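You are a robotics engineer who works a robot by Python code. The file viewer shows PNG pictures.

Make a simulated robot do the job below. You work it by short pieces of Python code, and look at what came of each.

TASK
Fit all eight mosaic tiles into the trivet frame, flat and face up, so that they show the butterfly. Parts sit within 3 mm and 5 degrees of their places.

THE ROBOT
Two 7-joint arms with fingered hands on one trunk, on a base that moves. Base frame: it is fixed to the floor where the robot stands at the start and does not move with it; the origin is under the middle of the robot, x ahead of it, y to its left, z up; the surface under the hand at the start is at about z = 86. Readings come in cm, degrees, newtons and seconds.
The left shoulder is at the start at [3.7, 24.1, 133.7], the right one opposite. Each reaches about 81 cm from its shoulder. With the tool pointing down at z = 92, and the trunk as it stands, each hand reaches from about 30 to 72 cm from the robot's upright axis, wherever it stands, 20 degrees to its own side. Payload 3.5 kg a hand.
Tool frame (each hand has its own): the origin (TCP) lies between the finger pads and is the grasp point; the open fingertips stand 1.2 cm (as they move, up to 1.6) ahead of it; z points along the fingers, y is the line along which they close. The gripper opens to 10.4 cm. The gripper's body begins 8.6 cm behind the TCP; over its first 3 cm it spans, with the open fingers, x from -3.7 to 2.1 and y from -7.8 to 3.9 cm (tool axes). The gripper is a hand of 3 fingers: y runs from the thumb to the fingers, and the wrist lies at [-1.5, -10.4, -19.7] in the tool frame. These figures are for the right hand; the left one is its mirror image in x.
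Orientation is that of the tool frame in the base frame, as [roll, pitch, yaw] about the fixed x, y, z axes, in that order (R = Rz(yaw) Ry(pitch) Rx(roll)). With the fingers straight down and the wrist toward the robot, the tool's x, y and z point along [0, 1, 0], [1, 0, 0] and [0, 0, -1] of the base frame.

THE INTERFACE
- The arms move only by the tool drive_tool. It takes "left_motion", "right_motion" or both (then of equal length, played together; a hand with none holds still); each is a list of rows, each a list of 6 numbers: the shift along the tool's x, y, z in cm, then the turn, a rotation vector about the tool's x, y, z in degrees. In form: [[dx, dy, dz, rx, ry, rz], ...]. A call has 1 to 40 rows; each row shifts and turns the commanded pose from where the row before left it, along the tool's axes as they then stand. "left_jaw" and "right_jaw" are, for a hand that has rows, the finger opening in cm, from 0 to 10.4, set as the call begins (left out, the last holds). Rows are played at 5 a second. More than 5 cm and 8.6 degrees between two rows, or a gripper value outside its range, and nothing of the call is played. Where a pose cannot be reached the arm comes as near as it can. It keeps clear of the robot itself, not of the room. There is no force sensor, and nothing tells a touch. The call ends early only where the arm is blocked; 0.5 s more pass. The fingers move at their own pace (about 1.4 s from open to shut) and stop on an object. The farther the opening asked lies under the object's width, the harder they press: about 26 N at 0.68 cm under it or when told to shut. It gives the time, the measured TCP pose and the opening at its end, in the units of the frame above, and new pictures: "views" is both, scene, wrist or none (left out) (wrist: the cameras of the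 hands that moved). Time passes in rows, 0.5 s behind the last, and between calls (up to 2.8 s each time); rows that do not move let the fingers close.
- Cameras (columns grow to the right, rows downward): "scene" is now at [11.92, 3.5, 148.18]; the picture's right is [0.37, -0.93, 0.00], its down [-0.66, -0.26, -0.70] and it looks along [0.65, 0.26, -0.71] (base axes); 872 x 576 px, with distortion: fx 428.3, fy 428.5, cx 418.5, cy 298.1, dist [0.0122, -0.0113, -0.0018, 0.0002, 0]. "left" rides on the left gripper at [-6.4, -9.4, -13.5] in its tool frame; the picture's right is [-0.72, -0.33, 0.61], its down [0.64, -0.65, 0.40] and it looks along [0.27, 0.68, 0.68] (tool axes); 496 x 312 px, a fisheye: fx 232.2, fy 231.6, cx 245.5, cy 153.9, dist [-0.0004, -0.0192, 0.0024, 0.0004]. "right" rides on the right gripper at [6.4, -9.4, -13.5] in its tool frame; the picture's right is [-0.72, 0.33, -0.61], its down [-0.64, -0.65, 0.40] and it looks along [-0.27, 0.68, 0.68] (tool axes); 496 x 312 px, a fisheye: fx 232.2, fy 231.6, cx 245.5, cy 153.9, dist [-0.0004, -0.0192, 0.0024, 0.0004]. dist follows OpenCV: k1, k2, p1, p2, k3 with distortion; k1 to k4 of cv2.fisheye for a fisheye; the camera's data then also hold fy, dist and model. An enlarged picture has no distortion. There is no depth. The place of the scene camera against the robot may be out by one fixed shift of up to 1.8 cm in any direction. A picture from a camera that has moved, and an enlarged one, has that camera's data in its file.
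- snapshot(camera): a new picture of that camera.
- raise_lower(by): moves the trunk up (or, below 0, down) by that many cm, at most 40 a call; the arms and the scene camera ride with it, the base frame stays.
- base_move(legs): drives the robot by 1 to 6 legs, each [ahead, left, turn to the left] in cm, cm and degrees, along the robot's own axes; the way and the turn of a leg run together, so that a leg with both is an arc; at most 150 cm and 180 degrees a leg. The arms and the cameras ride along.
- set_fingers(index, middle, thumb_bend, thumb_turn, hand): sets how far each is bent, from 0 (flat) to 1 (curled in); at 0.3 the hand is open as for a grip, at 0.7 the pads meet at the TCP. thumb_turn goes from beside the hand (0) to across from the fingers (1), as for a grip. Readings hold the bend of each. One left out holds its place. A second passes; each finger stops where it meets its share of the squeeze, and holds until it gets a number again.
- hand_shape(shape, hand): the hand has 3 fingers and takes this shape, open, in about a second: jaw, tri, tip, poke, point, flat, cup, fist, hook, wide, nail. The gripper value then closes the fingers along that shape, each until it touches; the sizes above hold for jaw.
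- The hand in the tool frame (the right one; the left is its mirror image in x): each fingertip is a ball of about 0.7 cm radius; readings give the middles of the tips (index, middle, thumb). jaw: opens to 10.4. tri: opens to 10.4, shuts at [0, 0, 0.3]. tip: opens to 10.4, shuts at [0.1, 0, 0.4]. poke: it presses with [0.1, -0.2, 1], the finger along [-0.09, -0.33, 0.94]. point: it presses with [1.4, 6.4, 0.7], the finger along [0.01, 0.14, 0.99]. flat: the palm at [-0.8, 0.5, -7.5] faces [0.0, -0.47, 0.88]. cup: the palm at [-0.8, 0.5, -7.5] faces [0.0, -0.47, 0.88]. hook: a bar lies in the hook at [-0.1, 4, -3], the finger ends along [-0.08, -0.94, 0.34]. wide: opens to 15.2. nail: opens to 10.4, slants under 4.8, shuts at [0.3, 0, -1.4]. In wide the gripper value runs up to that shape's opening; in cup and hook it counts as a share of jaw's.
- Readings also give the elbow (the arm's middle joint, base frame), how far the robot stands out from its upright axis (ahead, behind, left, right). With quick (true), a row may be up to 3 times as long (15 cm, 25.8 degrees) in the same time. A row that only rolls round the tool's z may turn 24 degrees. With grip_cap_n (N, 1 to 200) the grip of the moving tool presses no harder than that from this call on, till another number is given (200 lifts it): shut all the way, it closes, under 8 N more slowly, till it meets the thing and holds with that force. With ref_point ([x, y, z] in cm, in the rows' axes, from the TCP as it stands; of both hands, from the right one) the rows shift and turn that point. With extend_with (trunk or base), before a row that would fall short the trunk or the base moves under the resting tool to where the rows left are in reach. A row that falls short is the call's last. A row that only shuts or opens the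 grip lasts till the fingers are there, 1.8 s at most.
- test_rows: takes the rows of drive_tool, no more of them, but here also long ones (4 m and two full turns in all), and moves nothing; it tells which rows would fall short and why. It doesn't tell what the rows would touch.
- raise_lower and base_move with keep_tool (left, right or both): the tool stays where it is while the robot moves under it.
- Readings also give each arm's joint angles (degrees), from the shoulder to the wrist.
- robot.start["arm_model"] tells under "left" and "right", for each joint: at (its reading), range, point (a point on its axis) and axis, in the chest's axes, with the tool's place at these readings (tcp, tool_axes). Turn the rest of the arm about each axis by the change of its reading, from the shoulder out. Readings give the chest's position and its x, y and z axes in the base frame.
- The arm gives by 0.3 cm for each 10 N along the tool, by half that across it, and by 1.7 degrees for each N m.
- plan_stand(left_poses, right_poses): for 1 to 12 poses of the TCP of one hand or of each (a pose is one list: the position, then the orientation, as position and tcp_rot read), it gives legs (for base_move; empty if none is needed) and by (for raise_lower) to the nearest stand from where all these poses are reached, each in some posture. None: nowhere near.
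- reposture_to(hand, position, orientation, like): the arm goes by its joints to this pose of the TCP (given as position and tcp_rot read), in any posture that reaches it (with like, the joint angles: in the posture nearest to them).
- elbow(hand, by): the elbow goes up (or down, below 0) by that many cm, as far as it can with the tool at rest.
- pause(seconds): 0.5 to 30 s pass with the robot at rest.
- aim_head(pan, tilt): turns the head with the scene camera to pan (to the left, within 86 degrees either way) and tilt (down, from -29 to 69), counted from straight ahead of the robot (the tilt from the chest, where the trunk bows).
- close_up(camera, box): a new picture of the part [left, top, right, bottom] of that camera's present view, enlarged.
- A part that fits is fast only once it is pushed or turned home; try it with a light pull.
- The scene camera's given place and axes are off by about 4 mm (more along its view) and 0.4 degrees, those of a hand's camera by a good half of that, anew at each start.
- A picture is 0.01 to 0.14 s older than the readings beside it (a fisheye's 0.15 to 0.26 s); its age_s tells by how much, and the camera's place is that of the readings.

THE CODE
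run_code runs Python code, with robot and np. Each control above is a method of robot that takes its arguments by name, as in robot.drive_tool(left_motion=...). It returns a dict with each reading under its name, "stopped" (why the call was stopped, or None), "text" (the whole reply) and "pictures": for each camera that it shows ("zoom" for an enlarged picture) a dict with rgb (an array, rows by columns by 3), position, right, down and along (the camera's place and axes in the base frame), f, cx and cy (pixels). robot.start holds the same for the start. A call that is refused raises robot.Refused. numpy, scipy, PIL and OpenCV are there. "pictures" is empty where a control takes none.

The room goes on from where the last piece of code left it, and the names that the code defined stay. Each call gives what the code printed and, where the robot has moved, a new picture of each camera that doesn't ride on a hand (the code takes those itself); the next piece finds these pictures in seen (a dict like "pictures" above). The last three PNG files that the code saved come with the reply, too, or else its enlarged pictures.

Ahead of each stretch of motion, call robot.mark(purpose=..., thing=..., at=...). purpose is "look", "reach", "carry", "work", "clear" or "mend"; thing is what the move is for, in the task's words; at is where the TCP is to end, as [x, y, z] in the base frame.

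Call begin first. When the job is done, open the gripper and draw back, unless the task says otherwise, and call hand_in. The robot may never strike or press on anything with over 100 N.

Request:
begin()

```text
The code runs in /workdir/runs/start0.
clock: 0.0
left_position: [32.99, 36.2, 110.18]
left_tcp_rot: [-179.9, 0.0, 90.0]
left_width: 10.35
left_shape: jaw
left_bend: [0.3, 0.3, 0.3, 0.97]
left_fingertips: [[-0.57, 5.8, 0.31], [1.1, 5.92, 0.43], [0.02, -5.92, 0.2]]
left_joint angles: [-10.1, 46.0, 27.0, 143.6, 49.7, -94.7, 23.2]
left_elbow: [1.65, 46.61, 113.53]
right_position: [53.99, 2.66, 119.1]
right_tcp_rot: [180.0, 0.0, 90.0]
right_width: 10.35
right_shape: jaw
right_bend: [0.3, 0.3, 0.3, 0.97]
right_fingertips: [[0.58, 5.84, 0.27], [-1.1, 5.85, 0.42], [-0.03, -5.94, 0.24]]
right_joint angles: [96.0, 6.9, -84.7, 82.2, 56.8, -86.3, 74.8]
right_elbow: [33.93, -24.67, 135.51]
trunk travel left (down, up): [-43.2, 32.2]
robot x, y, heading: [0.12, -0.04, -0.1]
stands out: [61.6, 24.0, 54.2, 30.8]
chest position: [1.6, 0.05, 133.85]
chest axes: [[0.9989, 0.0, -0.0464], [0.0, 1.0, 0.0], [0.0464, 0.0, 0.9989]]
head pan, tilt: [21.8, 45.5]
at 0 s; pictures: scene
```

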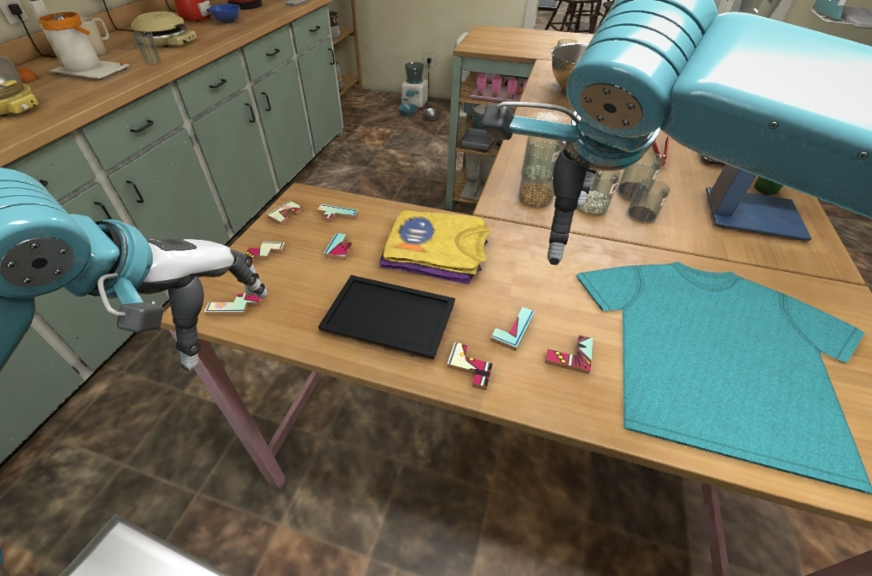

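```python
from PIL import Image
print(robot.start.keys())
p=robot.start['pictures']['scene']
print({k:v for k,v in p.items() if k!='rgb'})
print(robot.start['arm_model'])
a=robot.close_up(camera='scene',box=[190,185,380,325])
b=robot.close_up(camera='scene',box=[430,290,610,400])
c=robot.close_up(camera='scene',box=[305,260,470,370])
for n,r in zip('abc',(a,b,c)):
    z=r['pictures']['zoom']; print(z['rgb'].shape,{k:v for k,v in z.items() if k!='rgb'})
    Image.fromarray(z['rgb']).save(n+'.png')
print(a['text'])
```

```text
dict_keys(['stopped', 'text', 'clock', 'left_position', 'left_tcp_rot', 'left_width', 'left_shape', 'left_bend', 'left_fingertips', 'left_joint angles', 'left_elbow', 'right_position', 'right_tcp_rot', 'right_width', 'right_shape', 'right_bend', 'right_fingertips', 'right_joint angles', 'right_elbow', 'trunk travel left (down, up)', 'robot x, y, heading', 'stands out', 'chest position', 'chest axes', 'head pan, tilt', 'pictures', 'arm_model'])
{'position': array([ 11.92,   3.5 , 148.18]), 'right': array([ 0.371 , -0.9286,  0.    ]), 'down': array([-0.6622, -0.2645, -0.7011]), 'along': array([ 0.6511,  0.2601, -0.713 ]), 'f': 428.3, 'cx': 418.5, 'cy': 298.1, 'fy': 428.5, 'dist': array([ 0.0122, -0.0113, -0.0018,  0.0002,  0.    ]), 'model': 'radial', 'age_s': 0.032}
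{'left': {'at': [-10.14, 45.96, 26.98, 143.63, 49.74, -94.73, 23.16], 'range': [[-66.0, 170.0], [-23.0, 147.0], [-147.0, 147.0], [2.0, 144.0], [-164.0, 164.0], [-115.0, 115.0], [-172.0, 172.0]], 'point': [[2.0, 17.35, 0.0], [2.0, 24.05, 0.0], [0.89, 30.56, -6.19], [0.99, 46.64, -20.17], [8.76, 45.1, -15.18], [21.12, 37.69, -2.9], [24.63, 37.68, -7.14]], 'axis': [[0.0, -1.0, 0.0], [0.9844, 0.0, -0.1761], [0.1224, -0.7189, 0.6843], [0.3338, -0.6195, -0.7105], [-0.6528, 0.3918, -0.6483], [-0.3032, -0.9194, -0.2504], [-0.638, 0.0006, 0.77]], 'slides': [False, False, False, False, False, False, False], 'tcp': [32.46, 36.16, -22.12], 'tool_axes': [[0.0004, 1.0, -0.0005], [0.9989, -0.0004, 0.0461], [0.0461, -0.0005, -0.9989]]}, 'right': {'at': [95.96, 6.91, -84.71, 82.17, 56.78, -86.32, 74.79], 'range': [[-66.0, 170.0], [-23.0, 147.0], [-147.0, 147.0], [2.0, 144.0], [-164.0, 164.0], [-115.0, 115.0], [-172.0, 172.0]], 'point': [[2.0, -17.35, 0.0], [2.0, -24.05, 0.0], [10.93, -25.14, 0.93], [32.09, -24.84, 3.41], [37.03, -16.99, 4.71], [41.63, 1.24, 6.93], [45.14, 1.23, 2.69]], 'axis': [[0.0, -1.0, 0.0], [0.1039, 0.0, -0.9946], [0.9874, -0.1204, 0.1032], [-0.1145, -0.0915, 0.9892], [0.243, 0.9629, 0.1172], [0.7431, -0.2625, 0.6155], [0.6378, -0.0005, -0.7702]], 'slides': [False, False, False, False, False, False, False], 'tcp': [52.97, 2.74, -12.3], 'tool_axes': [[0.0004, 1.0, -0.0003], [0.9989, -0.0004, 0.0458], [0.0458, -0.0003, -0.9989]]}}
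(577, 872, 3) {'position': array([ 11.92,   3.5 , 148.18]), 'right': array([ 0.371 , -0.9286,  0.    ]), 'down': array([-0.6622, -0.2645, -0.7011]), 'along': array([ 0.6511,  0.2601, -0.713 ]), 'f': 1767.6, 'cx': 985.7, 'cy': 465.5, 'age_s': 0.032}
(577, 872, 3) {'position': array([ 11.92,   3.5 , 148.18]), 'right': array([ 0.371 , -0.9286,  0.    ]), 'down': array([-0.6622, -0.2645, -0.7011]), 'along': array([ 0.6511,  0.2601, -0.713 ]), 'f': 2079.3, 'cx': -56.0, 'cy': 60.7, 'age_s': 0.032}
(577, 872, 3) {'position': array([ 11.92,   3.5 , 148.18]), 'right': array([ 0.371 , -0.9286,  0.    ]), 'down': array([-0.6622, -0.2645, -0.7011]), 'along': array([ 0.6511,  0.2601, -0.713 ]), 'f': 2246.8, 'cx': 598.4, 'cy': 199.7, 'age_s': 0.032}
4.13 times; it has an f, cx and cy of its own
at 0 s; pictures: a.png, b.png, c.png
```

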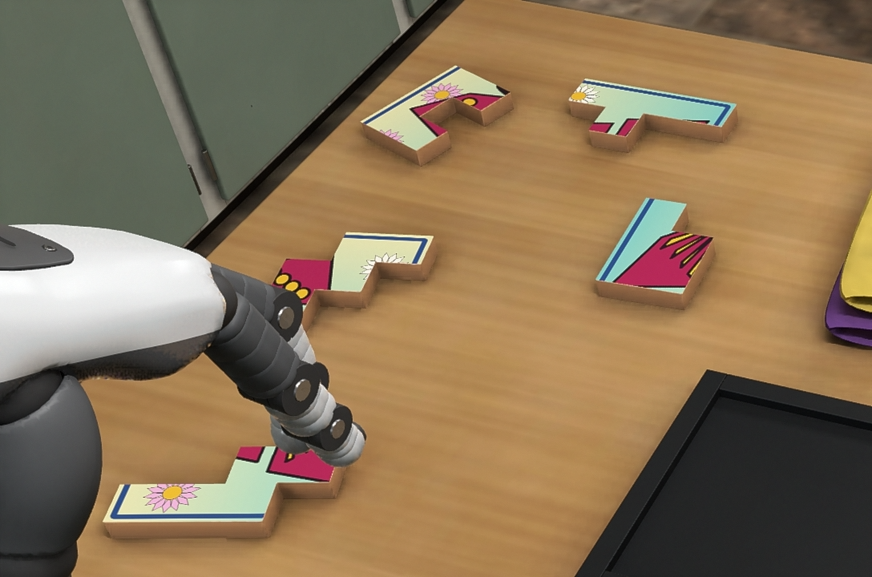

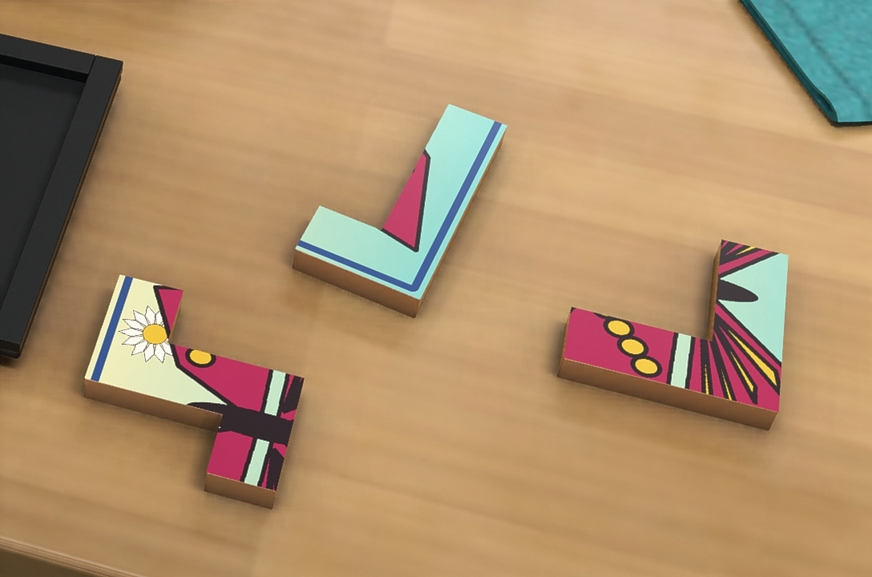

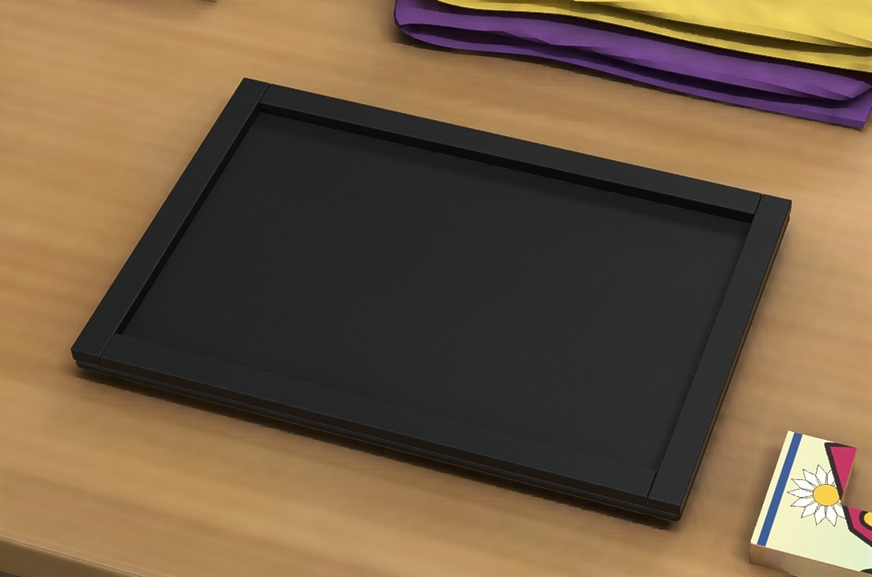

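```python
import cv2
from PIL import ImageDraw
def proj(c,P):
    P=np.asarray(P,float); d=P-np.asarray(c['position'])
    x=d@np.asarray(c['right']); y=d@np.asarray(c['down']); z=d@np.asarray(c['along'])
    m=c.get('model',None); fy=c.get('fy',c['f'])
    if m is None or 'dist' not in c:
        return np.stack([c['f']*x/z+c['cx'],fy*y/z+c['cy']],-1)
    k=c['dist']
    if m=='radial':
        a=x/z;b=y/z;r2=a*a+b*b; s=1+k[0]*r2+k[1]*r2**2+k[4]*r2**3
        u=a*s+2*k[2]*a*b+k[3]*(r2+2*a*a); v=b*s+k[2]*(r2+2*b*b)+2*k[3]*a*b
        return np.stack([c['f']*u+c['cx'],fy*v+c['cy']],-1)
    r=np.hypot(x,y); th=np.arctan2(r,z); td=th*(1+k[0]*th**2+k[1]*th**4+k[2]*th**6+k[3]*th**8)
    s=td/np.maximum(r,1e-9)
    return np.stack([c['f']*x*s+c['cx'],fy*y*s+c['cy']],-1)
def ray(c,uv):
    uv=np.asarray(uv,float); assert 'dist' not in c
    d=((uv[...,0:1]-c['cx'])/c['f'])*c['right']+((uv[...,1:2]-c['cy'])/c['f'])*c['down']+c['along']
    return d/np.linalg.norm(d,axis=-1,keepdims=True)
def onz(c,uv,z):
    d=ray(c,uv); t=(z-c['position'][2])/d[...,2:3]
    return c['position']+t*d
def ortho(c,x0,x1,y0,y1,z,s=40):
    # picture: up = +x, left = +y
    H=int(round((x1-x0)*s));W=int(round((y1-y0)*s))
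    X,Y=np.meshgrid(x1-(np.arange(H)+.5)/s,y1-(np.arange(W)+.5)/s,indexing='ij')
    uv=proj(c,np.stack([X,Y,np.full_like(X,z)],-1)).astype(np.float32)
    return cv2.remap(c['rgb'],uv[...,0],uv[...,1],cv2.INTER_CUBIC)
def zoom(cam,u,v,w=146):
    h=w*576/872 if cam=='scene' else w*312/496
    return robot.close_up(camera=cam,box=[u-w/2,v-h/2,u+w/2,v+h/2])['pictures']['zoom']
S0=robot.snapshot(camera='scene')['pictures']['scene']
Image.fromarray(ortho(S0,25,85,-25,85,87,10)).save('o.png')
px={'U':(284,212),'Y':(339,211),'P':(338,245),'W':(262,250),'N':(233,304),'Z':(470,365),'L':(513,329),'V':(570,355)}
Z0={k:zoom('scene',*v) for k,v in px.items()}
Z0['F']=zoom('scene',387,317,150)
tiles=[]
for k in px:
    c=Z0[k]; p=onz(c,[436,288],87); print(k,p)
    tiles.append(ortho(c,p[0]-7,p[0]+7,p[1]-7,p[1]+7,87,28))
Image.fromarray(np.vstack([np.hstack(tiles[:4]),np.hstack(tiles[4:])])).save('t.png')
L0=robot.snapshot(camera='left')['pictures']['left'];R0=robot.snapshot(camera='right')['pictures']['right']
Image.fromarray(np.hstack([L0['rgb'],R0['rgb']])).resize((1984,624),Image.LANCZOS).save('w.png')
```

```text
U [83.23442693 68.02213194 87.        ]
Y [88.73058498 55.56531622 87.        ]
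P [76.72598905 49.1315556  87.        ]
W [68.80178104 64.06975797 87.        ]
N [52.67388517 59.17924883 87.        ]
Z [55.99107805 11.47479217 87.        ]
L [66.83104663  6.4204445  87.        ]
V [64.62104906 -4.30661509 87.        ]
at 0 s; pictures: o.png, t.png, w.png
```

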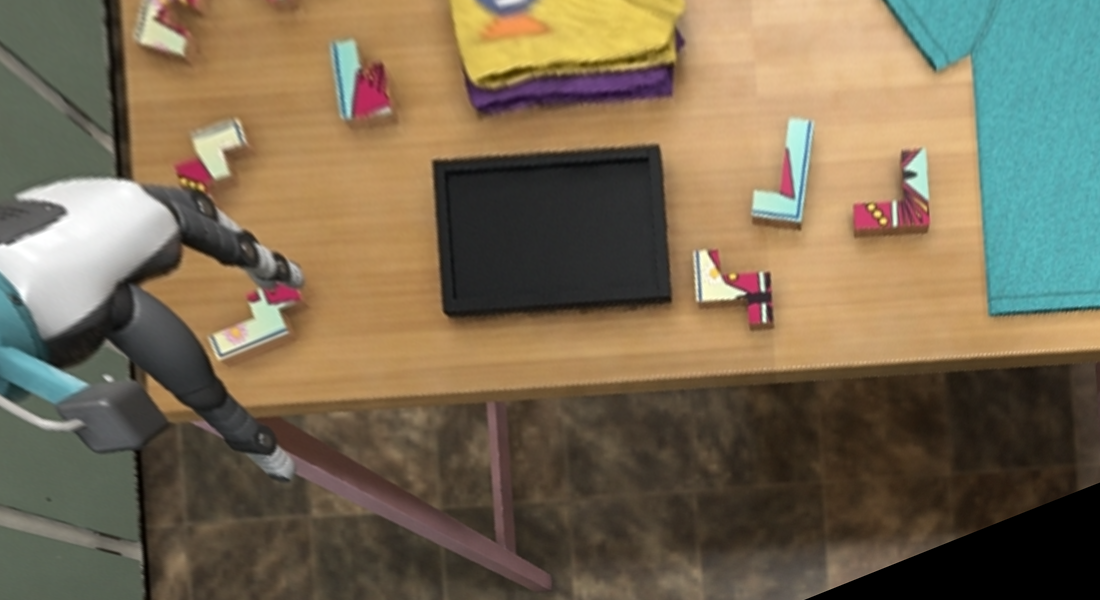

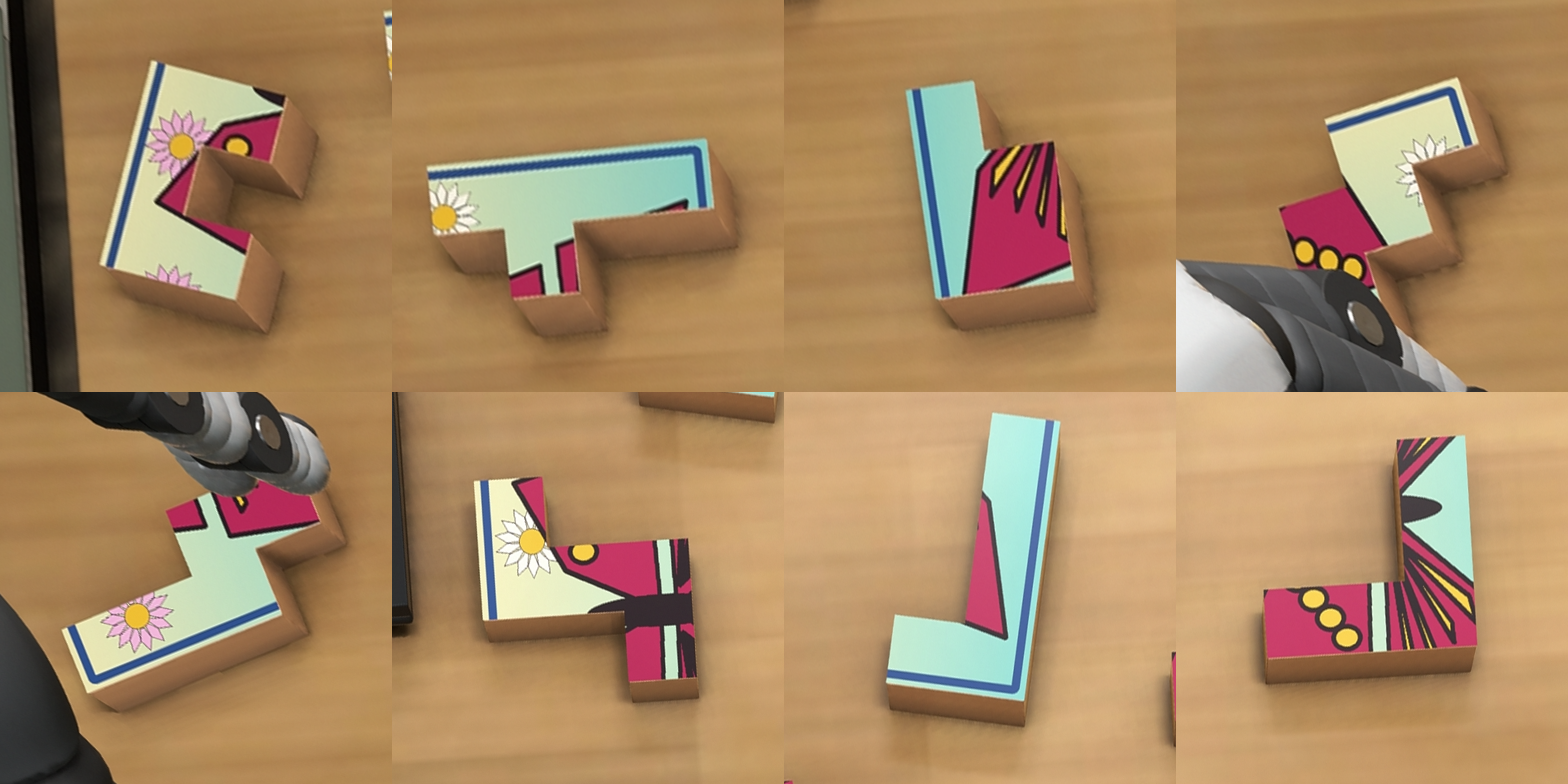

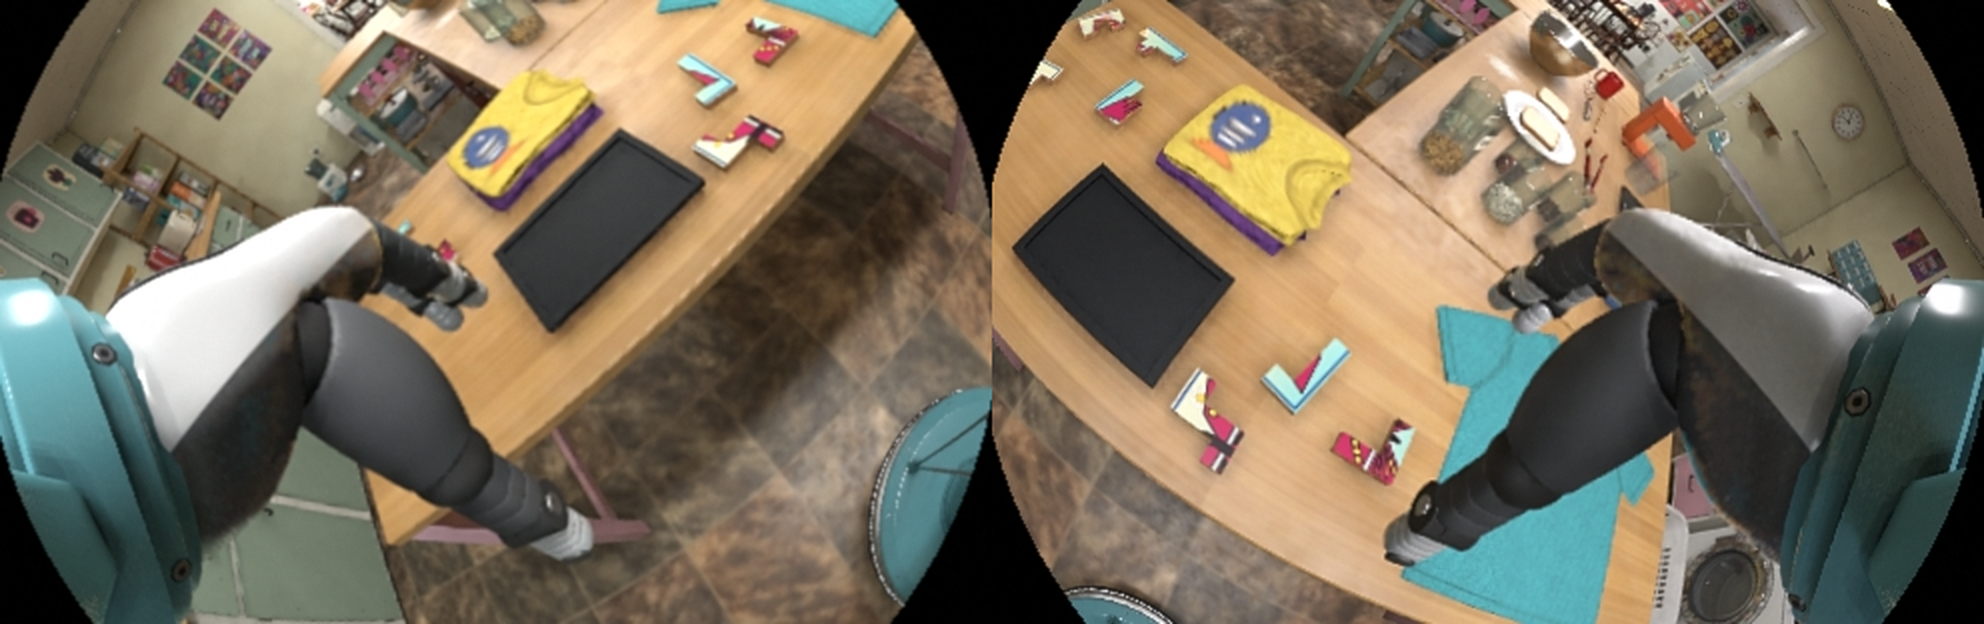

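```python
def zoomP(cam,base,P,w):
    u,v=proj(base,P); 
    H,W=base['rgb'].shape[:2]; h=w*H/W
    u=np.clip(u,w/2,W-w/2); v=np.clip(v,h/2,H-h/2)
    return robot.close_up(camera=cam,box=[float(u-w/2),float(v-h/2),float(u+w/2),float(v+h/2)])['pictures']['zoom']
ZL={'F':zoomP('left',L0,[62,30,87],170),'Z':zoomP('left',L0,[56,11.5,87],83),'L':zoomP('left',L0,[67,6.4,87],83),'V':zoomP('left',L0,[64.6,-4.3,87],83)}
ZR={'F':zoomP('right',R0,[62,30,87],200),'Z':zoomP('right',R0,[56,11.5,87],100),'L':zoomP('right',R0,[67,6.4,87],83),'V':zoomP('right',R0,[64.6,-4.3,87],83)}
for d in (ZL,ZR):
    for k,z in d.items(): print(k,z['rgb'].shape,{a:b for a,b in z.items() if a!='rgb'})
Image.fromarray(np.vstack([np.hstack([d['F']['rgb'],d['Z']['rgb']]) for d in (ZL,ZR)])).save('a.png')
Image.fromarray(np.vstack([np.hstack([d['L']['rgb'],d['V']['rgb']]) for d in (ZL,ZR)])).save('b.png')
g=(255*np.clip(Z0['F']['rgb']/110.,0,1)**0.9).astype(np.uint8)
Image.fromarray(g).resize((1744,1154),Image.BICUBIC).save('c.png')
```

```text
F (496, 496, 3) {'position': array([ 23.65,  29.67, 123.68]), 'right': array([-0.3262, -0.72  , -0.6125]), 'down': array([-0.6525,  0.6403, -0.4053]), 'along': array([ 0.6839,  0.2675, -0.6788]), 'f': 577.1, 'cx': 112.4, 'cy': 380.8, 'age_s': 0.175}
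Z (496, 496, 3) {'position': array([ 23.65,  29.67, 123.68]), 'right': array([-0.3262, -0.72  , -0.6125]), 'down': array([-0.6525,  0.6403, -0.4053]), 'along': array([ 0.6839,  0.2675, -0.6788]), 'f': 861.0, 'cx': -304.2, 'cy': 640.7, 'age_s': 0.175}
L (496, 496, 3) {'position': array([ 23.65,  29.67, 123.68]), 'right': array([-0.3262, -0.72  , -0.6125]), 'down': array([-0.6525,  0.6403, -0.4053]), 'along': array([ 0.6839,  0.2675, -0.6788]), 'f': 864.4, 'cx': -242.8, 'cy': 789.9, 'age_s': 0.175}
V (496, 496, 3) {'position': array([ 23.65,  29.67, 123.68]), 'right': array([-0.3262, -0.72  , -0.6125]), 'down': array([-0.6525,  0.6403, -0.4053]), 'along': array([ 0.6839,  0.2675, -0.6788]), 'f': 631.1, 'cx': -288.1, 'cy': 749.6, 'age_s': 0.175}
F (496, 496, 3) {'position': array([ 44.59,   9.08, 132.6 ]), 'right': array([ 0.3277, -0.7186,  0.6134]), 'down': array([-0.6519, -0.6419, -0.4037]), 'along': array([ 0.6838, -0.2677, -0.6788]), 'f': 207.0, 'cx': 443.9, 'cy': 443.9, 'age_s': 0.186}
Z (496, 496, 3) {'position': array([ 44.59,   9.08, 132.6 ]), 'right': array([ 0.3277, -0.7186,  0.6134]), 'down': array([-0.6519, -0.6419, -0.4037]), 'along': array([ 0.6838, -0.2677, -0.6788]), 'f': 680.0, 'cx': 762.2, 'cy': 54.7, 'age_s': 0.186}
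L (496, 496, 3) {'position': array([ 44.59,   9.08, 132.6 ]), 'right': array([ 0.3277, -0.7186,  0.6134]), 'down': array([-0.6519, -0.6419, -0.4037]), 'along': array([ 0.6838, -0.2677, -0.6788]), 'f': 1141.3, 'cx': 725.0, 'cy': 102.7, 'age_s': 0.186}
V (496, 496, 3) {'position': array([ 44.59,   9.08, 132.6 ]), 'right': array([ 0.3277, -0.7186,  0.6134]), 'down': array([-0.6519, -0.6419, -0.4037]), 'along': array([ 0.6838, -0.2677, -0.6788]), 'f': 1214.6, 'cx': 563.7, 'cy': -118.6, 'age_s': 0.186}
at 0 s; pictures: a.png, b.png, c.png
```

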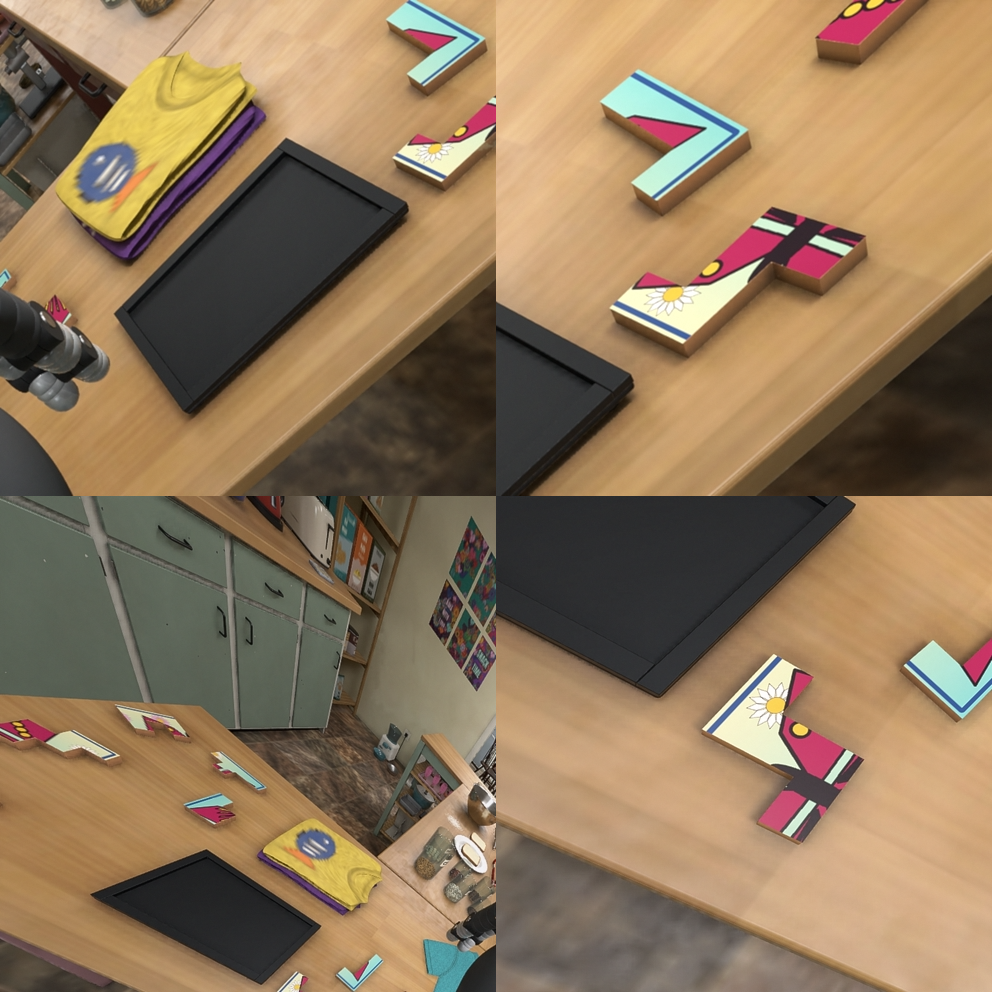

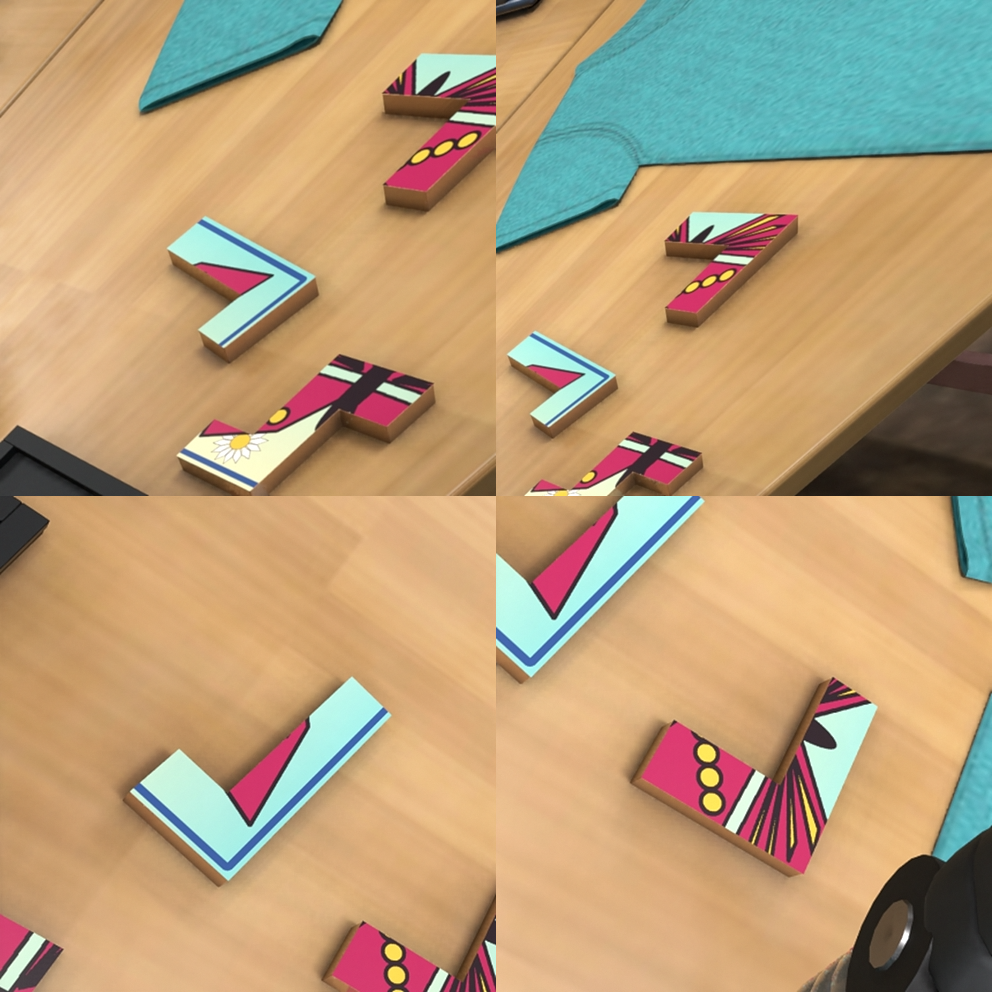

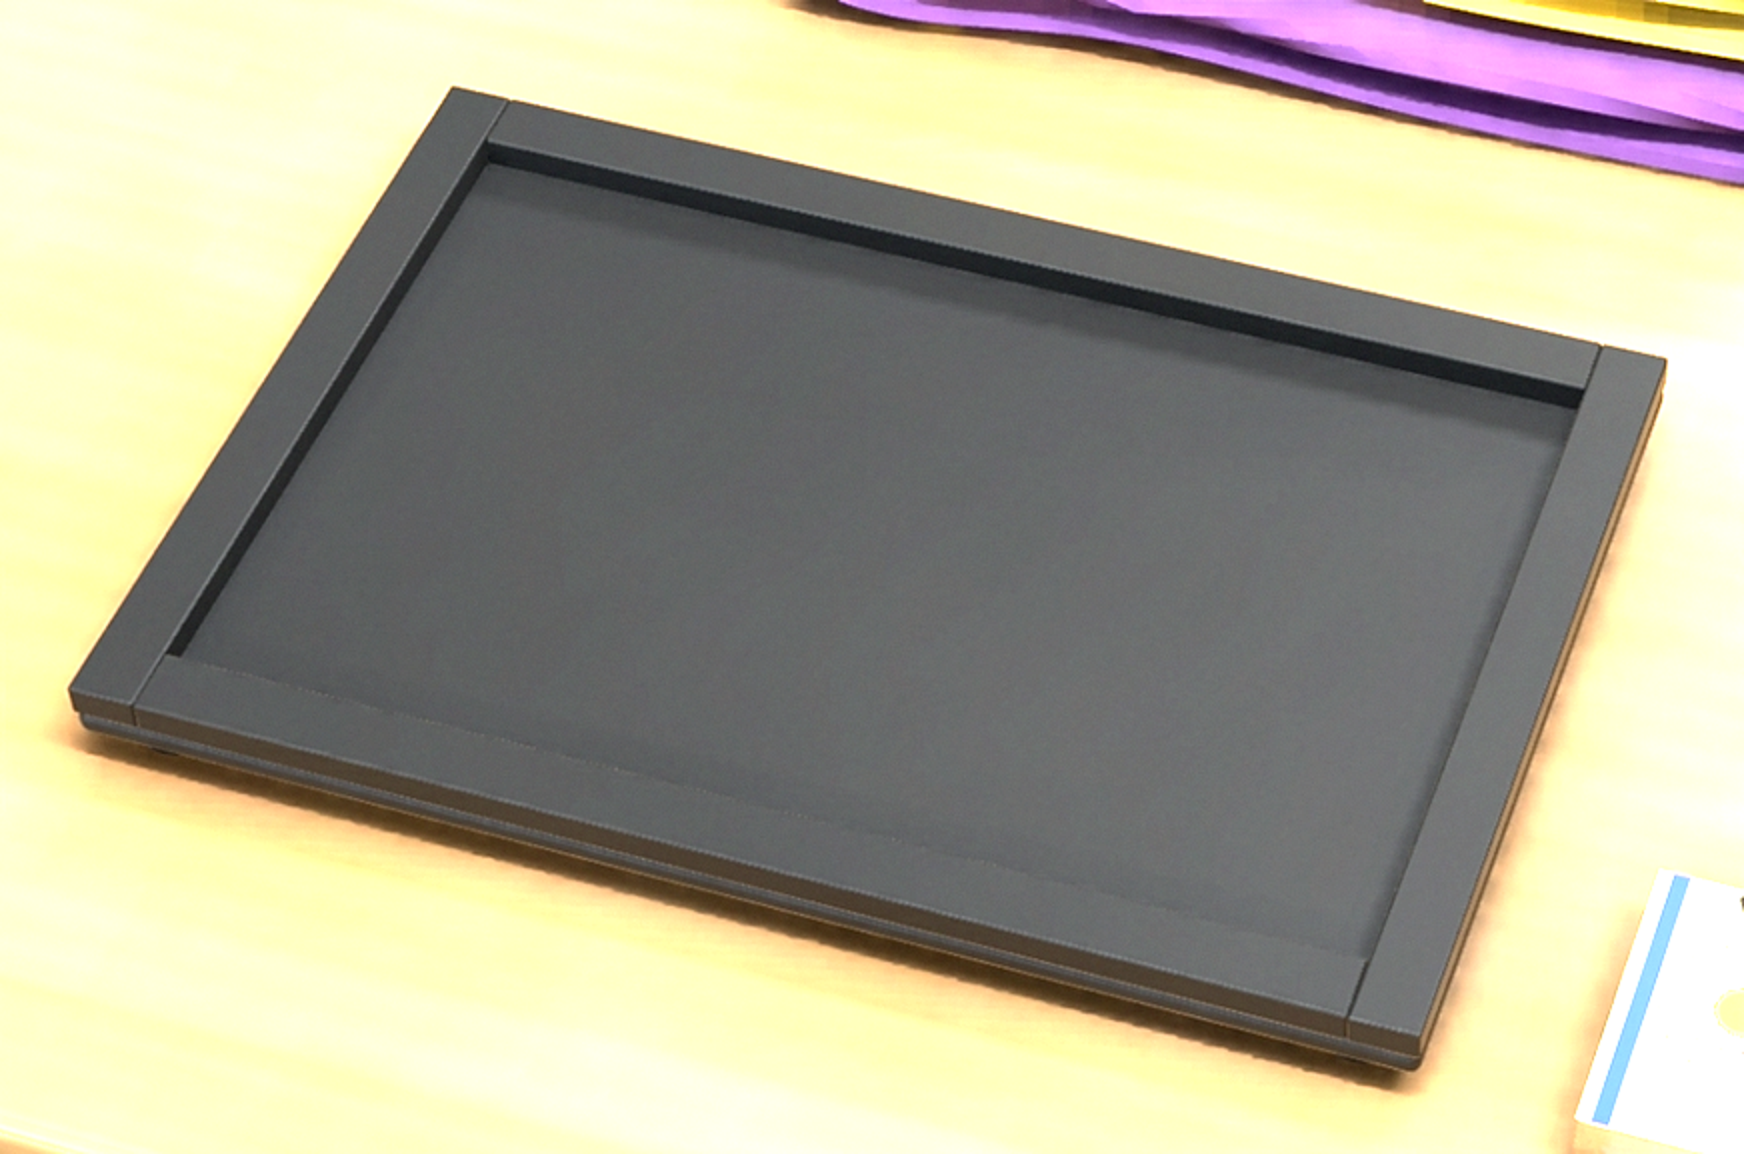

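```python
from scipy.optimize import least_squares
from scipy.spatial.transform import Rotation as Rot
from scipy.ndimage import map_coordinates, gaussian_filter
LAY=["YPPPLLLL","YPPVVVNL","YYWZZVNN","YWWZUVUN","WWZZUUUN"]
CELLS={k:[(r,c) for r in range(5) for c in range(8) if LAY[r][c]==k] for k in 'YPLVNWZU'}
def outline(k):
    S=set(CELLS[k]);E={}
    for r,c in S:
        if (r-1,c) not in S:E[(r,c+1)]=(r,c)
        if (r,c-1) not in S:E[(r,c)]=(r+1,c)
        if (r+1,c) not in S:E[(r+1,c)]=(r+1,c+1)
        if (r,c+1) not in S:E[(r+1,c+1)]=(r,c+1)
    p=min(E);o=[p]
    while E[o[-1]]!=p:o.append(E[o[-1]])
    o=np.array(o,float);keep=[]
    for i in range(len(o)):
        a=o[i]-o[i-1];b=o[(i+1)%len(o)]-o[i]
        if abs(a[0]*b[1]-a[1]*b[0])>0:keep.append(o[i])
    return np.array(keep)
OUT={k:outline(k) for k in CELLS}
CEN={k:np.mean(CELLS[k],0)+.5 for k in CELLS}
def rc2xy(rc,a): rc=np.asarray(rc,float); return np.stack([(2.5-rc[...,0])*a,(4-rc[...,1])*a],-1)
def poly(k,a,g):
    p=rc2xy(OUT[k],a)-rc2xy(CEN[k],a); n=len(p); q=[]
    for i in range(n):
        d0=p[i]-p[i-1];d1=p[(i+1)%n]-p[i];d0/=np.linalg.norm(d0);d1/=np.linalg.norm(d1)
        q.append(p[i]+g*(np.array([-d0[1],d0[0]])+np.array([-d1[1],d1[0]])))
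    return np.array(q)   # CCW
def R2(d): t=np.radians(d); return np.array([[np.cos(t),-np.sin(t)],[np.sin(t),np.cos(t)]])
def Rz(d): return Rot.from_euler('z',d,degrees=True).as_matrix()
def place(p2,x,y,yaw,z): q=p2@R2(yaw).T+[x,y]; return np.c_[q,np.full(len(q),z)]
for k in 'L':
    p=poly(k,2.5,0.1);print(p, 0.5*np.sum(p[:,0]*np.roll(p[:,1],-1)-p[:,1]*np.roll(p[:,0],-1)))
def draw(c,polys,scale=1,gain=1,cols=None):
    im=np.clip(c['rgb'].astype(float)*gain,0,255).astype(np.uint8)
    im=cv2.resize(im,None,fx=scale,fy=scale,interpolation=cv2.INTER_CUBIC)
    for i,P in enumerate(polys):
        uv=(proj(c,P)+.5)*scale-.5
        cv2.polylines(im,[np.round(uv*16).astype(np.int32)],True,(0,255,0) if cols is None else cols[i],1,cv2.LINE_AA,4)
    return im
# hand-picked corners in the top view t.png (28 px/cm, z=87)
cen={k:onz(Z0[k],[436,288],87) for k in px}
def tpx(k,u,v):
    i=list(px).index(k); u-=392*(i%4); v-=392*(i//4)
    return np.array([cen[k][0]+7-v/28,cen[k][1]+7-u/28])
pick={'U':[((5,4),(153,60)),((5,7),(101,264))],'Y':[((0,0),(707,139)),((4,0),(427,166))],'P':[((0,1),(936,298)),((0,4),(906,90))],
'W':[((5,0),(1458,78)),((5,2),(1325,119))],'N':[((5,8),(88,692)),((2,8),(282,612))],'Z':[((5,2),(474,480)),((5,4),(483,620))],'L':[((0,8),(1026,701)),((0,4),(1060,421))],'V':[((1,6),(1476,645)),((1,3),(1464,435))]}
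T0={}
for k,((r0,u0),(r1,u1)) in pick.items():
    A,B=tpx(k,*u0),tpx(k,*u1); a=np.linalg.norm(A-B)/np.linalg.norm(np.subtract(r0,r1))
    m0,m1=rc2xy(r0,a)-rc2xy(CEN[k],a),rc2xy(r1,a)-rc2xy(CEN[k],a)
    yaw=np.degrees(np.arctan2(*(B-A)[::-1])-np.arctan2(*(m1-m0)[::-1])); yaw=(yaw+180)%360-180
    T0[k]=np.r_[A-R2(yaw)@m0,yaw]; print(k,T0[k].round(2),round(a,3))
ims=[cv2.resize(draw(Z0[k],[place(poly(k,2.55,.04),*T0[k],87)])[88:488,186:686],None,fx=1,fy=1) for k in px]
Image.fromarray(np.vstack([np.hstack(ims[:4]),np.hstack(ims[4:])])).save('t.png')
```

```text
[[ 1.65  5.65]
 [-0.65  5.65]
 [-0.65 -1.85]
 [-3.15 -1.85]
 [-3.15 -4.15]
 [ 1.65 -4.15]] 28.290000000000003
U [  83.89   68.3  -104.3 ] 2.506
Y [ 88.51  56.4  -84.49] 2.512
P [76.62 48.94 98.21] 2.502
W [  68.68   64.08 -162.87] 2.485
N [ 53.04  59.04 -67.59] 2.498
Z [ 56.34  11.56 -86.32] 2.505
L [ 67.26   6.01 -96.92] 2.518
V [ 65.18  -5.11 -86.73] 2.504
at 0 s; pictures: t.png
```

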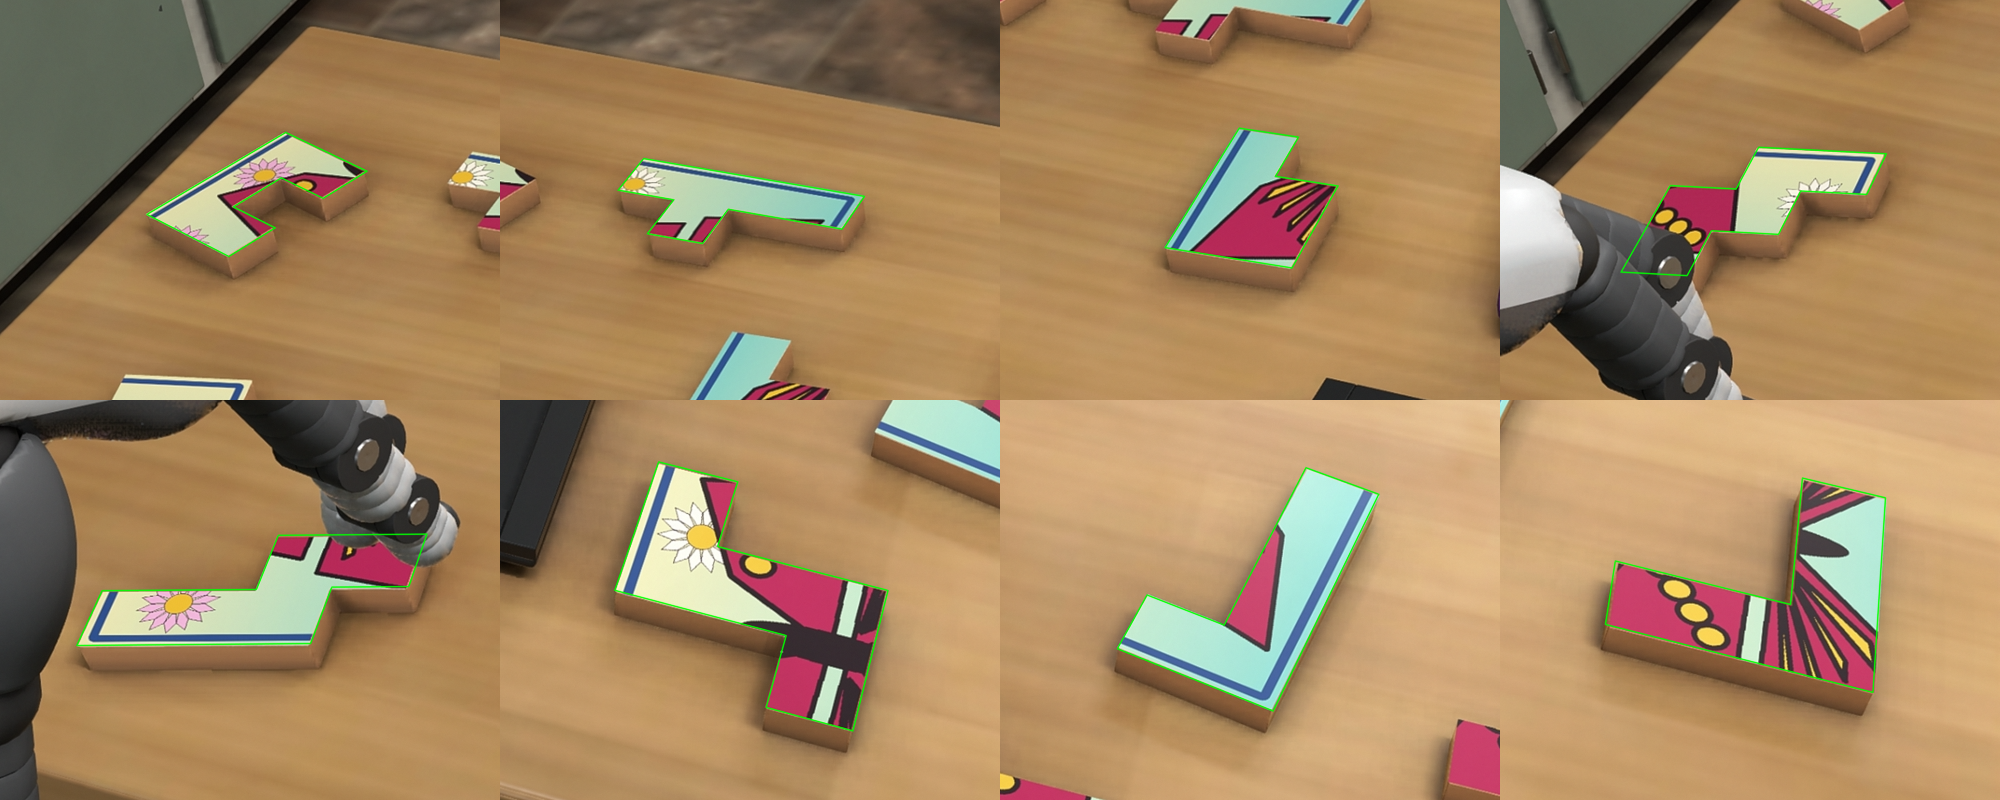

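```python
def prep(c):
    if 'sm' not in c:
        lab=cv2.cvtColor(c['rgb'],cv2.COLOR_RGB2YCrCb).astype(np.float32)
        c['sm']=gaussian_filter(c['rgb'].astype(np.float32),(0.7,0.7,0))
    return c['sm']
def segs_of(P): return [(P[i],P[(i+1)%len(P)]) for i in range(len(P))]
def find_edges(c,segs,rng=4,step=0.15,thr=6,margin=0.15,mask=None,gain=1.0):
    """returns list of (segment index, t, uv measured, strength)"""
    im=prep(c);H,W=im.shape[:2];out=[]
    off=np.arange(-rng-1,rng+1.01,0.25)
    for i,(A,B) in enumerate(segs):
        Ln=np.linalg.norm(B-A); n=max(int((Ln-2*margin)/step),1)
        ts=(margin+(np.arange(n)+.5)/n*(Ln-2*margin))/Ln
        P=A+(B-A)*ts[:,None]
        if ((P-c['position'])@c['along']).min()<1: continue
        uv=proj(c,P); d=proj(c,P+(B-A)*0.01)-uv; d/=np.linalg.norm(d,axis=1,keepdims=True); nr=np.c_[-d[:,1],d[:,0]]
        for t,u,nn,dd in zip(ts,uv,nr,d):
            if not(rng+3<u[0]<W-rng-4 and rng+3<u[1]<H-rng-4): continue
            if mask is not None and not mask[int(u[1]),int(u[0])]: continue
            pr=0
            for s in(-1,0,1):
                q=u+s*dd+off[:,None]*nn
                pr=pr+np.stack([map_coordinates(im[...,ch],[q[:,1],q[:,0]],order=1) for ch in range(3)],-1)/3
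            g=np.linalg.norm(pr[4:]-pr[:-4],axis=1)*gain; o=off[2:-2]
            loc=[j for j in range(2,len(g)-2) if g[j]>=g[j-1] and g[j]>=g[j+1] and g[j]>thr]
            if not loc: continue
            gm=max(g[j] for j in loc); loc=[j for j in loc if g[j]>0.4*gm]
            j=min(loc,key=lambda j:abs(o[j]))
            lo,hi=max(j-4,0),min(j+5,len(g)); w=np.maximum(g[lo:hi]-0.6*g[j],0)
            out.append((i,t,u+nn*(w@o[lo:hi])/w.sum(),g[j]))
    if not out: return np.zeros(0,int),np.zeros(0),np.zeros((0,2))
    return np.array([o[0] for o in out]),np.array([o[1] for o in out]),np.array([o[2] for o in out])
def edge_res(c,segs,E):
    i,t,uv=E
    if len(i)==0: return np.zeros(0)
    A=np.array([s[0] for s in segs])[i];B=np.array([s[1] for s in segs])[i]
    P=A+(B-A)*t[:,None]; u=proj(c,P); d=proj(c,P+(B-A)*0.01)-u; d/=np.linalg.norm(d,axis=1,keepdims=True)
    return (uv-u)[:,0]*-d[:,1]+(uv-u)[:,1]*d[:,0]
def fit(cs,model,x0,rngs=(8,4,2.5),prior=None,fs=0.5,**kw):
    x=np.array(x0,float)
    for rng in rngs:
        Es=[find_edges(c,model(x),rng,**kw) for c in cs]
        def f(x):
            s=model(x); r=[edge_res(c,s,E) for c,E in zip(cs,Es)]
            if prior is not None: r.append(prior(x))
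            return np.concatenate(r)
        r=least_squares(f,x,loss='soft_l1' if rng>3 else 'cauchy',f_scale=fs); x=r.x
    res=r.fun
    return x,dict(n=len(res),inl=int((abs(res)<1).sum()),med=round(float(np.median(abs(res))),2),E=Es,res=res)
for k in px:
    x,inf=fit([Z0[k]],lambda x:segs_of(place(poly(k,x[3],x[4]),*x[:3],87)),np.r_[T0[k],2.55,.04],rngs=(4,3,2))
    print(k,x.round(3),inf['n'],inf['inl'],inf['med']); T0[k]=x[:3]
def coarse(c,k,T,z,a=2.55,g=.05,span=3.0):
    # search xy shift by correlation of 'not wood' colours in a top view
    s=10;o=ortho(c,T[0]-12,T[0]+12,T[1]-12,T[1]+12,z,s).astype(float)
    gr=np.sqrt(sum(cv2.Sobel(o[...,i],-1,1,0)**2+cv2.Sobel(o[...,i],-1,0,1)**2 for i in range(3)));gr=gaussian_filter(np.minimum(gr,200),0.8)
    best=(-1,)
    for dy in np.arange(-3,3.1,1.0):
        p=poly(k,a,g)@R2(T[2]+dy).T; m=np.zeros((160,160),np.float32)
        cv2.polylines(m,[np.round((np.c_[80-p[:,1]*s,80-p[:,0]*s]-.5)*16).astype(np.int32)],True,1,1,8,4)
        cc=cv2.matchTemplate(gr.astype(np.float32),m,cv2.TM_CCORR)/m.sum(); n=int(span*s); cc=cc[40-n:41+n,40-n:41+n]
        j=np.unravel_index(cc.argmax(),cc.shape)
        if cc.max()>best[0]: best=(cc.max(),T[0]-(j[0]-n)/s,T[1]-(j[1]-n)/s,T[2]+dy)
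    return np.array(best[1:])
TL={};TR={}
for D,TT,n in((ZL,TL,'left'),(ZR,TR,'right')):
    for k in 'ZLV':
        t=coarse(D[k],k,T0[k],87)
        x,inf=fit([D[k]],lambda x:segs_of(place(poly(k,x[3],x[4]),*x[:3],87)),np.r_[t,2.55,.04],rngs=(5,3,2))
        print(n,k,x.round(3),inf['n'],inf['inl'],inf['med']);TT[k]=x
```

```text
U [ 8.38600e+01  6.83790e+01 -1.04231e+02  2.54300e+00  5.20000e-02] 181 177 0.2
Y [ 8.8524e+01  5.6391e+01 -8.4288e+01  2.5230e+00  2.1000e-02] 180 170 0.06
P [7.6592e+01 4.8968e+01 9.8030e+01 2.5130e+00 2.7000e-02] 151 137 0.19
W [ 6.86490e+01  6.40730e+01 -1.62302e+02  2.51700e+00  1.80000e-02] 148 143 0.17
N [ 5.2962e+01  5.9014e+01 -6.7802e+01  2.5250e+00  2.4000e-02] 158 152 0.16
Z [ 5.6299e+01  1.1566e+01 -8.6241e+01  2.5250e+00  3.7000e-02] 179 175 0.15
L [ 6.7250e+01  6.0100e+00 -9.7387e+01  2.5370e+00  4.0000e-02] 186 185 0.12
V [ 6.5145e+01 -5.1680e+00 -8.6629e+01  2.5350e+00  4.6000e-02] 186 178 0.18
left Z [ 5.5027e+01  1.0977e+01 -8.6398e+01  2.5130e+00  2.8000e-02] 179 173 0.14
left L [ 6.5998e+01  5.3660e+00 -9.7619e+01  2.5380e+00  3.8000e-02] 185 185 0.11
left V [ 6.3853e+01 -5.7930e+00 -8.7150e+01  2.5580e+00  5.8000e-02] 188 173 0.21
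right Z [ 5.4721e+01  1.0850e+01 -8.6347e+01  2.5130e+00  3.9000e-02] 178 174 0.08
right L [ 6.5583e+01  5.3060e+00 -9.7453e+01  2.5100e+00  3.5000e-02] 184 182 0.03
right V [ 6.3450e+01 -5.7600e+00 -8.6639e+01  2.5080e+00  4.0000e-02] 184 179 0.1
at 0 s; pictures: none, as the robot has not moved
```

```python
np.set_printoptions(suppress=True,precision=3,linewidth=160)
def rect(h,w): return np.array([[h/2,w/2],[-h/2,w/2],[-h/2,-w/2],[h/2,-w/2]])
cF=Z0['F']
pts=onz(cF,np.array([[453,87],[69,688],[1421,1037],[1667,358],[489,142],[167,654],[1367,961],[1586,389]])/2-.25,87.4)
print(pts)
ctr=pts[:4].mean(0);d=(pts[0]-pts[3]+pts[1]-pts[2]);yaw=np.degrees(np.arctan2(d[1],d[0]))-90
print(ctr,yaw,[np.linalg.norm(pts[i]-pts[j]).round(2) for i,j in((0,1),(2,3),(1,2),(0,3),(4,5),(6,7),(5,6),(4,7))])
def frame_segs(x,y,yaw,z,h,w,rim,dep,floor=(0,3)):
    s=segs_of(place(rect(h+2*rim,w+2*rim),x,y,yaw,z))+segs_of(place(rect(h,w),x,y,yaw,z))
    f=segs_of(place(rect(h,w),x,y,yaw,z-dep))
    for i in floor:
        A,B=f[i]; d=(B-A)/np.linalg.norm(B-A); s.append((A+d*1.0,B-d*1.0))
    return s
x,inf=fit([cF],lambda x:frame_segs(x[0],x[1],x[2],87.4,*x[3:]),[ctr[0],ctr[1],yaw,12.7,20.3,1.2,.6],rngs=(4,3,2),thr=1.5)
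print(x,inf['n'],inf['inl'],inf['med']);F0=x
i,t,uv=inf['E'][0]
for j in range(10):print(j,(i==j).sum(),np.median(inf['res'][i==j]).round(2) if (i==j).any() else None)
im=draw(cF,[np.array(s) for s in frame_segs(x[0],x[1],x[2],87.4,*x[3:])],2,2.2)
Image.fromarray(im).save('c.png')
# thickness of the tiles from lower edges
for k in 'ZLVP':
    c=Z0[k]
    def low(x):
        P=place(poly(k,2.53,.04),*T0[k],87-x[0]);o=[]
        for A,B in segs_of(P):
            d=B-A;n=np.array([d[1],-d[0],0]);n/=np.linalg.norm(n);v=c['position']-A;v/=np.linalg.norm(v)
            if n@v>0.4:o.append((A,B))
        return o
    x,inf=fit([c],low,[1.2],rngs=(8,5,3),thr=4);print(k,x,inf['n'],inf['inl'],inf['med'])
```

```text
[[68.519 41.393 87.4  ]
 [53.54  40.348 87.4  ]
 [55.093 17.783 87.4  ]
 [70.127 18.861 87.4  ]
 [67.465 40.106 87.4  ]
 [54.755 39.256 87.4  ]
 [56.134 19.048 87.4  ]
 [68.913 19.907 87.4  ]]
[61.819 29.596 87.4  ] 4.008613612561589 [np.float64(15.02), np.float64(15.07), np.float64(22.62), np.float64(22.59), np.float64(12.74), np.float64(12.81), np.float64(20.26), np.float64(20.25)]
[61.812 29.604  4.033 12.776 20.365  1.153  0.542] 1078 1049 0.13
0 98 0.01
1 149 0.07
2 98 -0.26
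3 149 0.12
4 83 0.0
5 96 -0.54
6 83 0.42
7 133 -0.16
8 69 -0.01
9 120 0.02
Z [1.181] 45 45 0.11
L [1.181] 31 31 0.07
V [1.195] 48 48 0.1
P [1.249] 31 29 0.22
at 0 s; pictures: c.png
```

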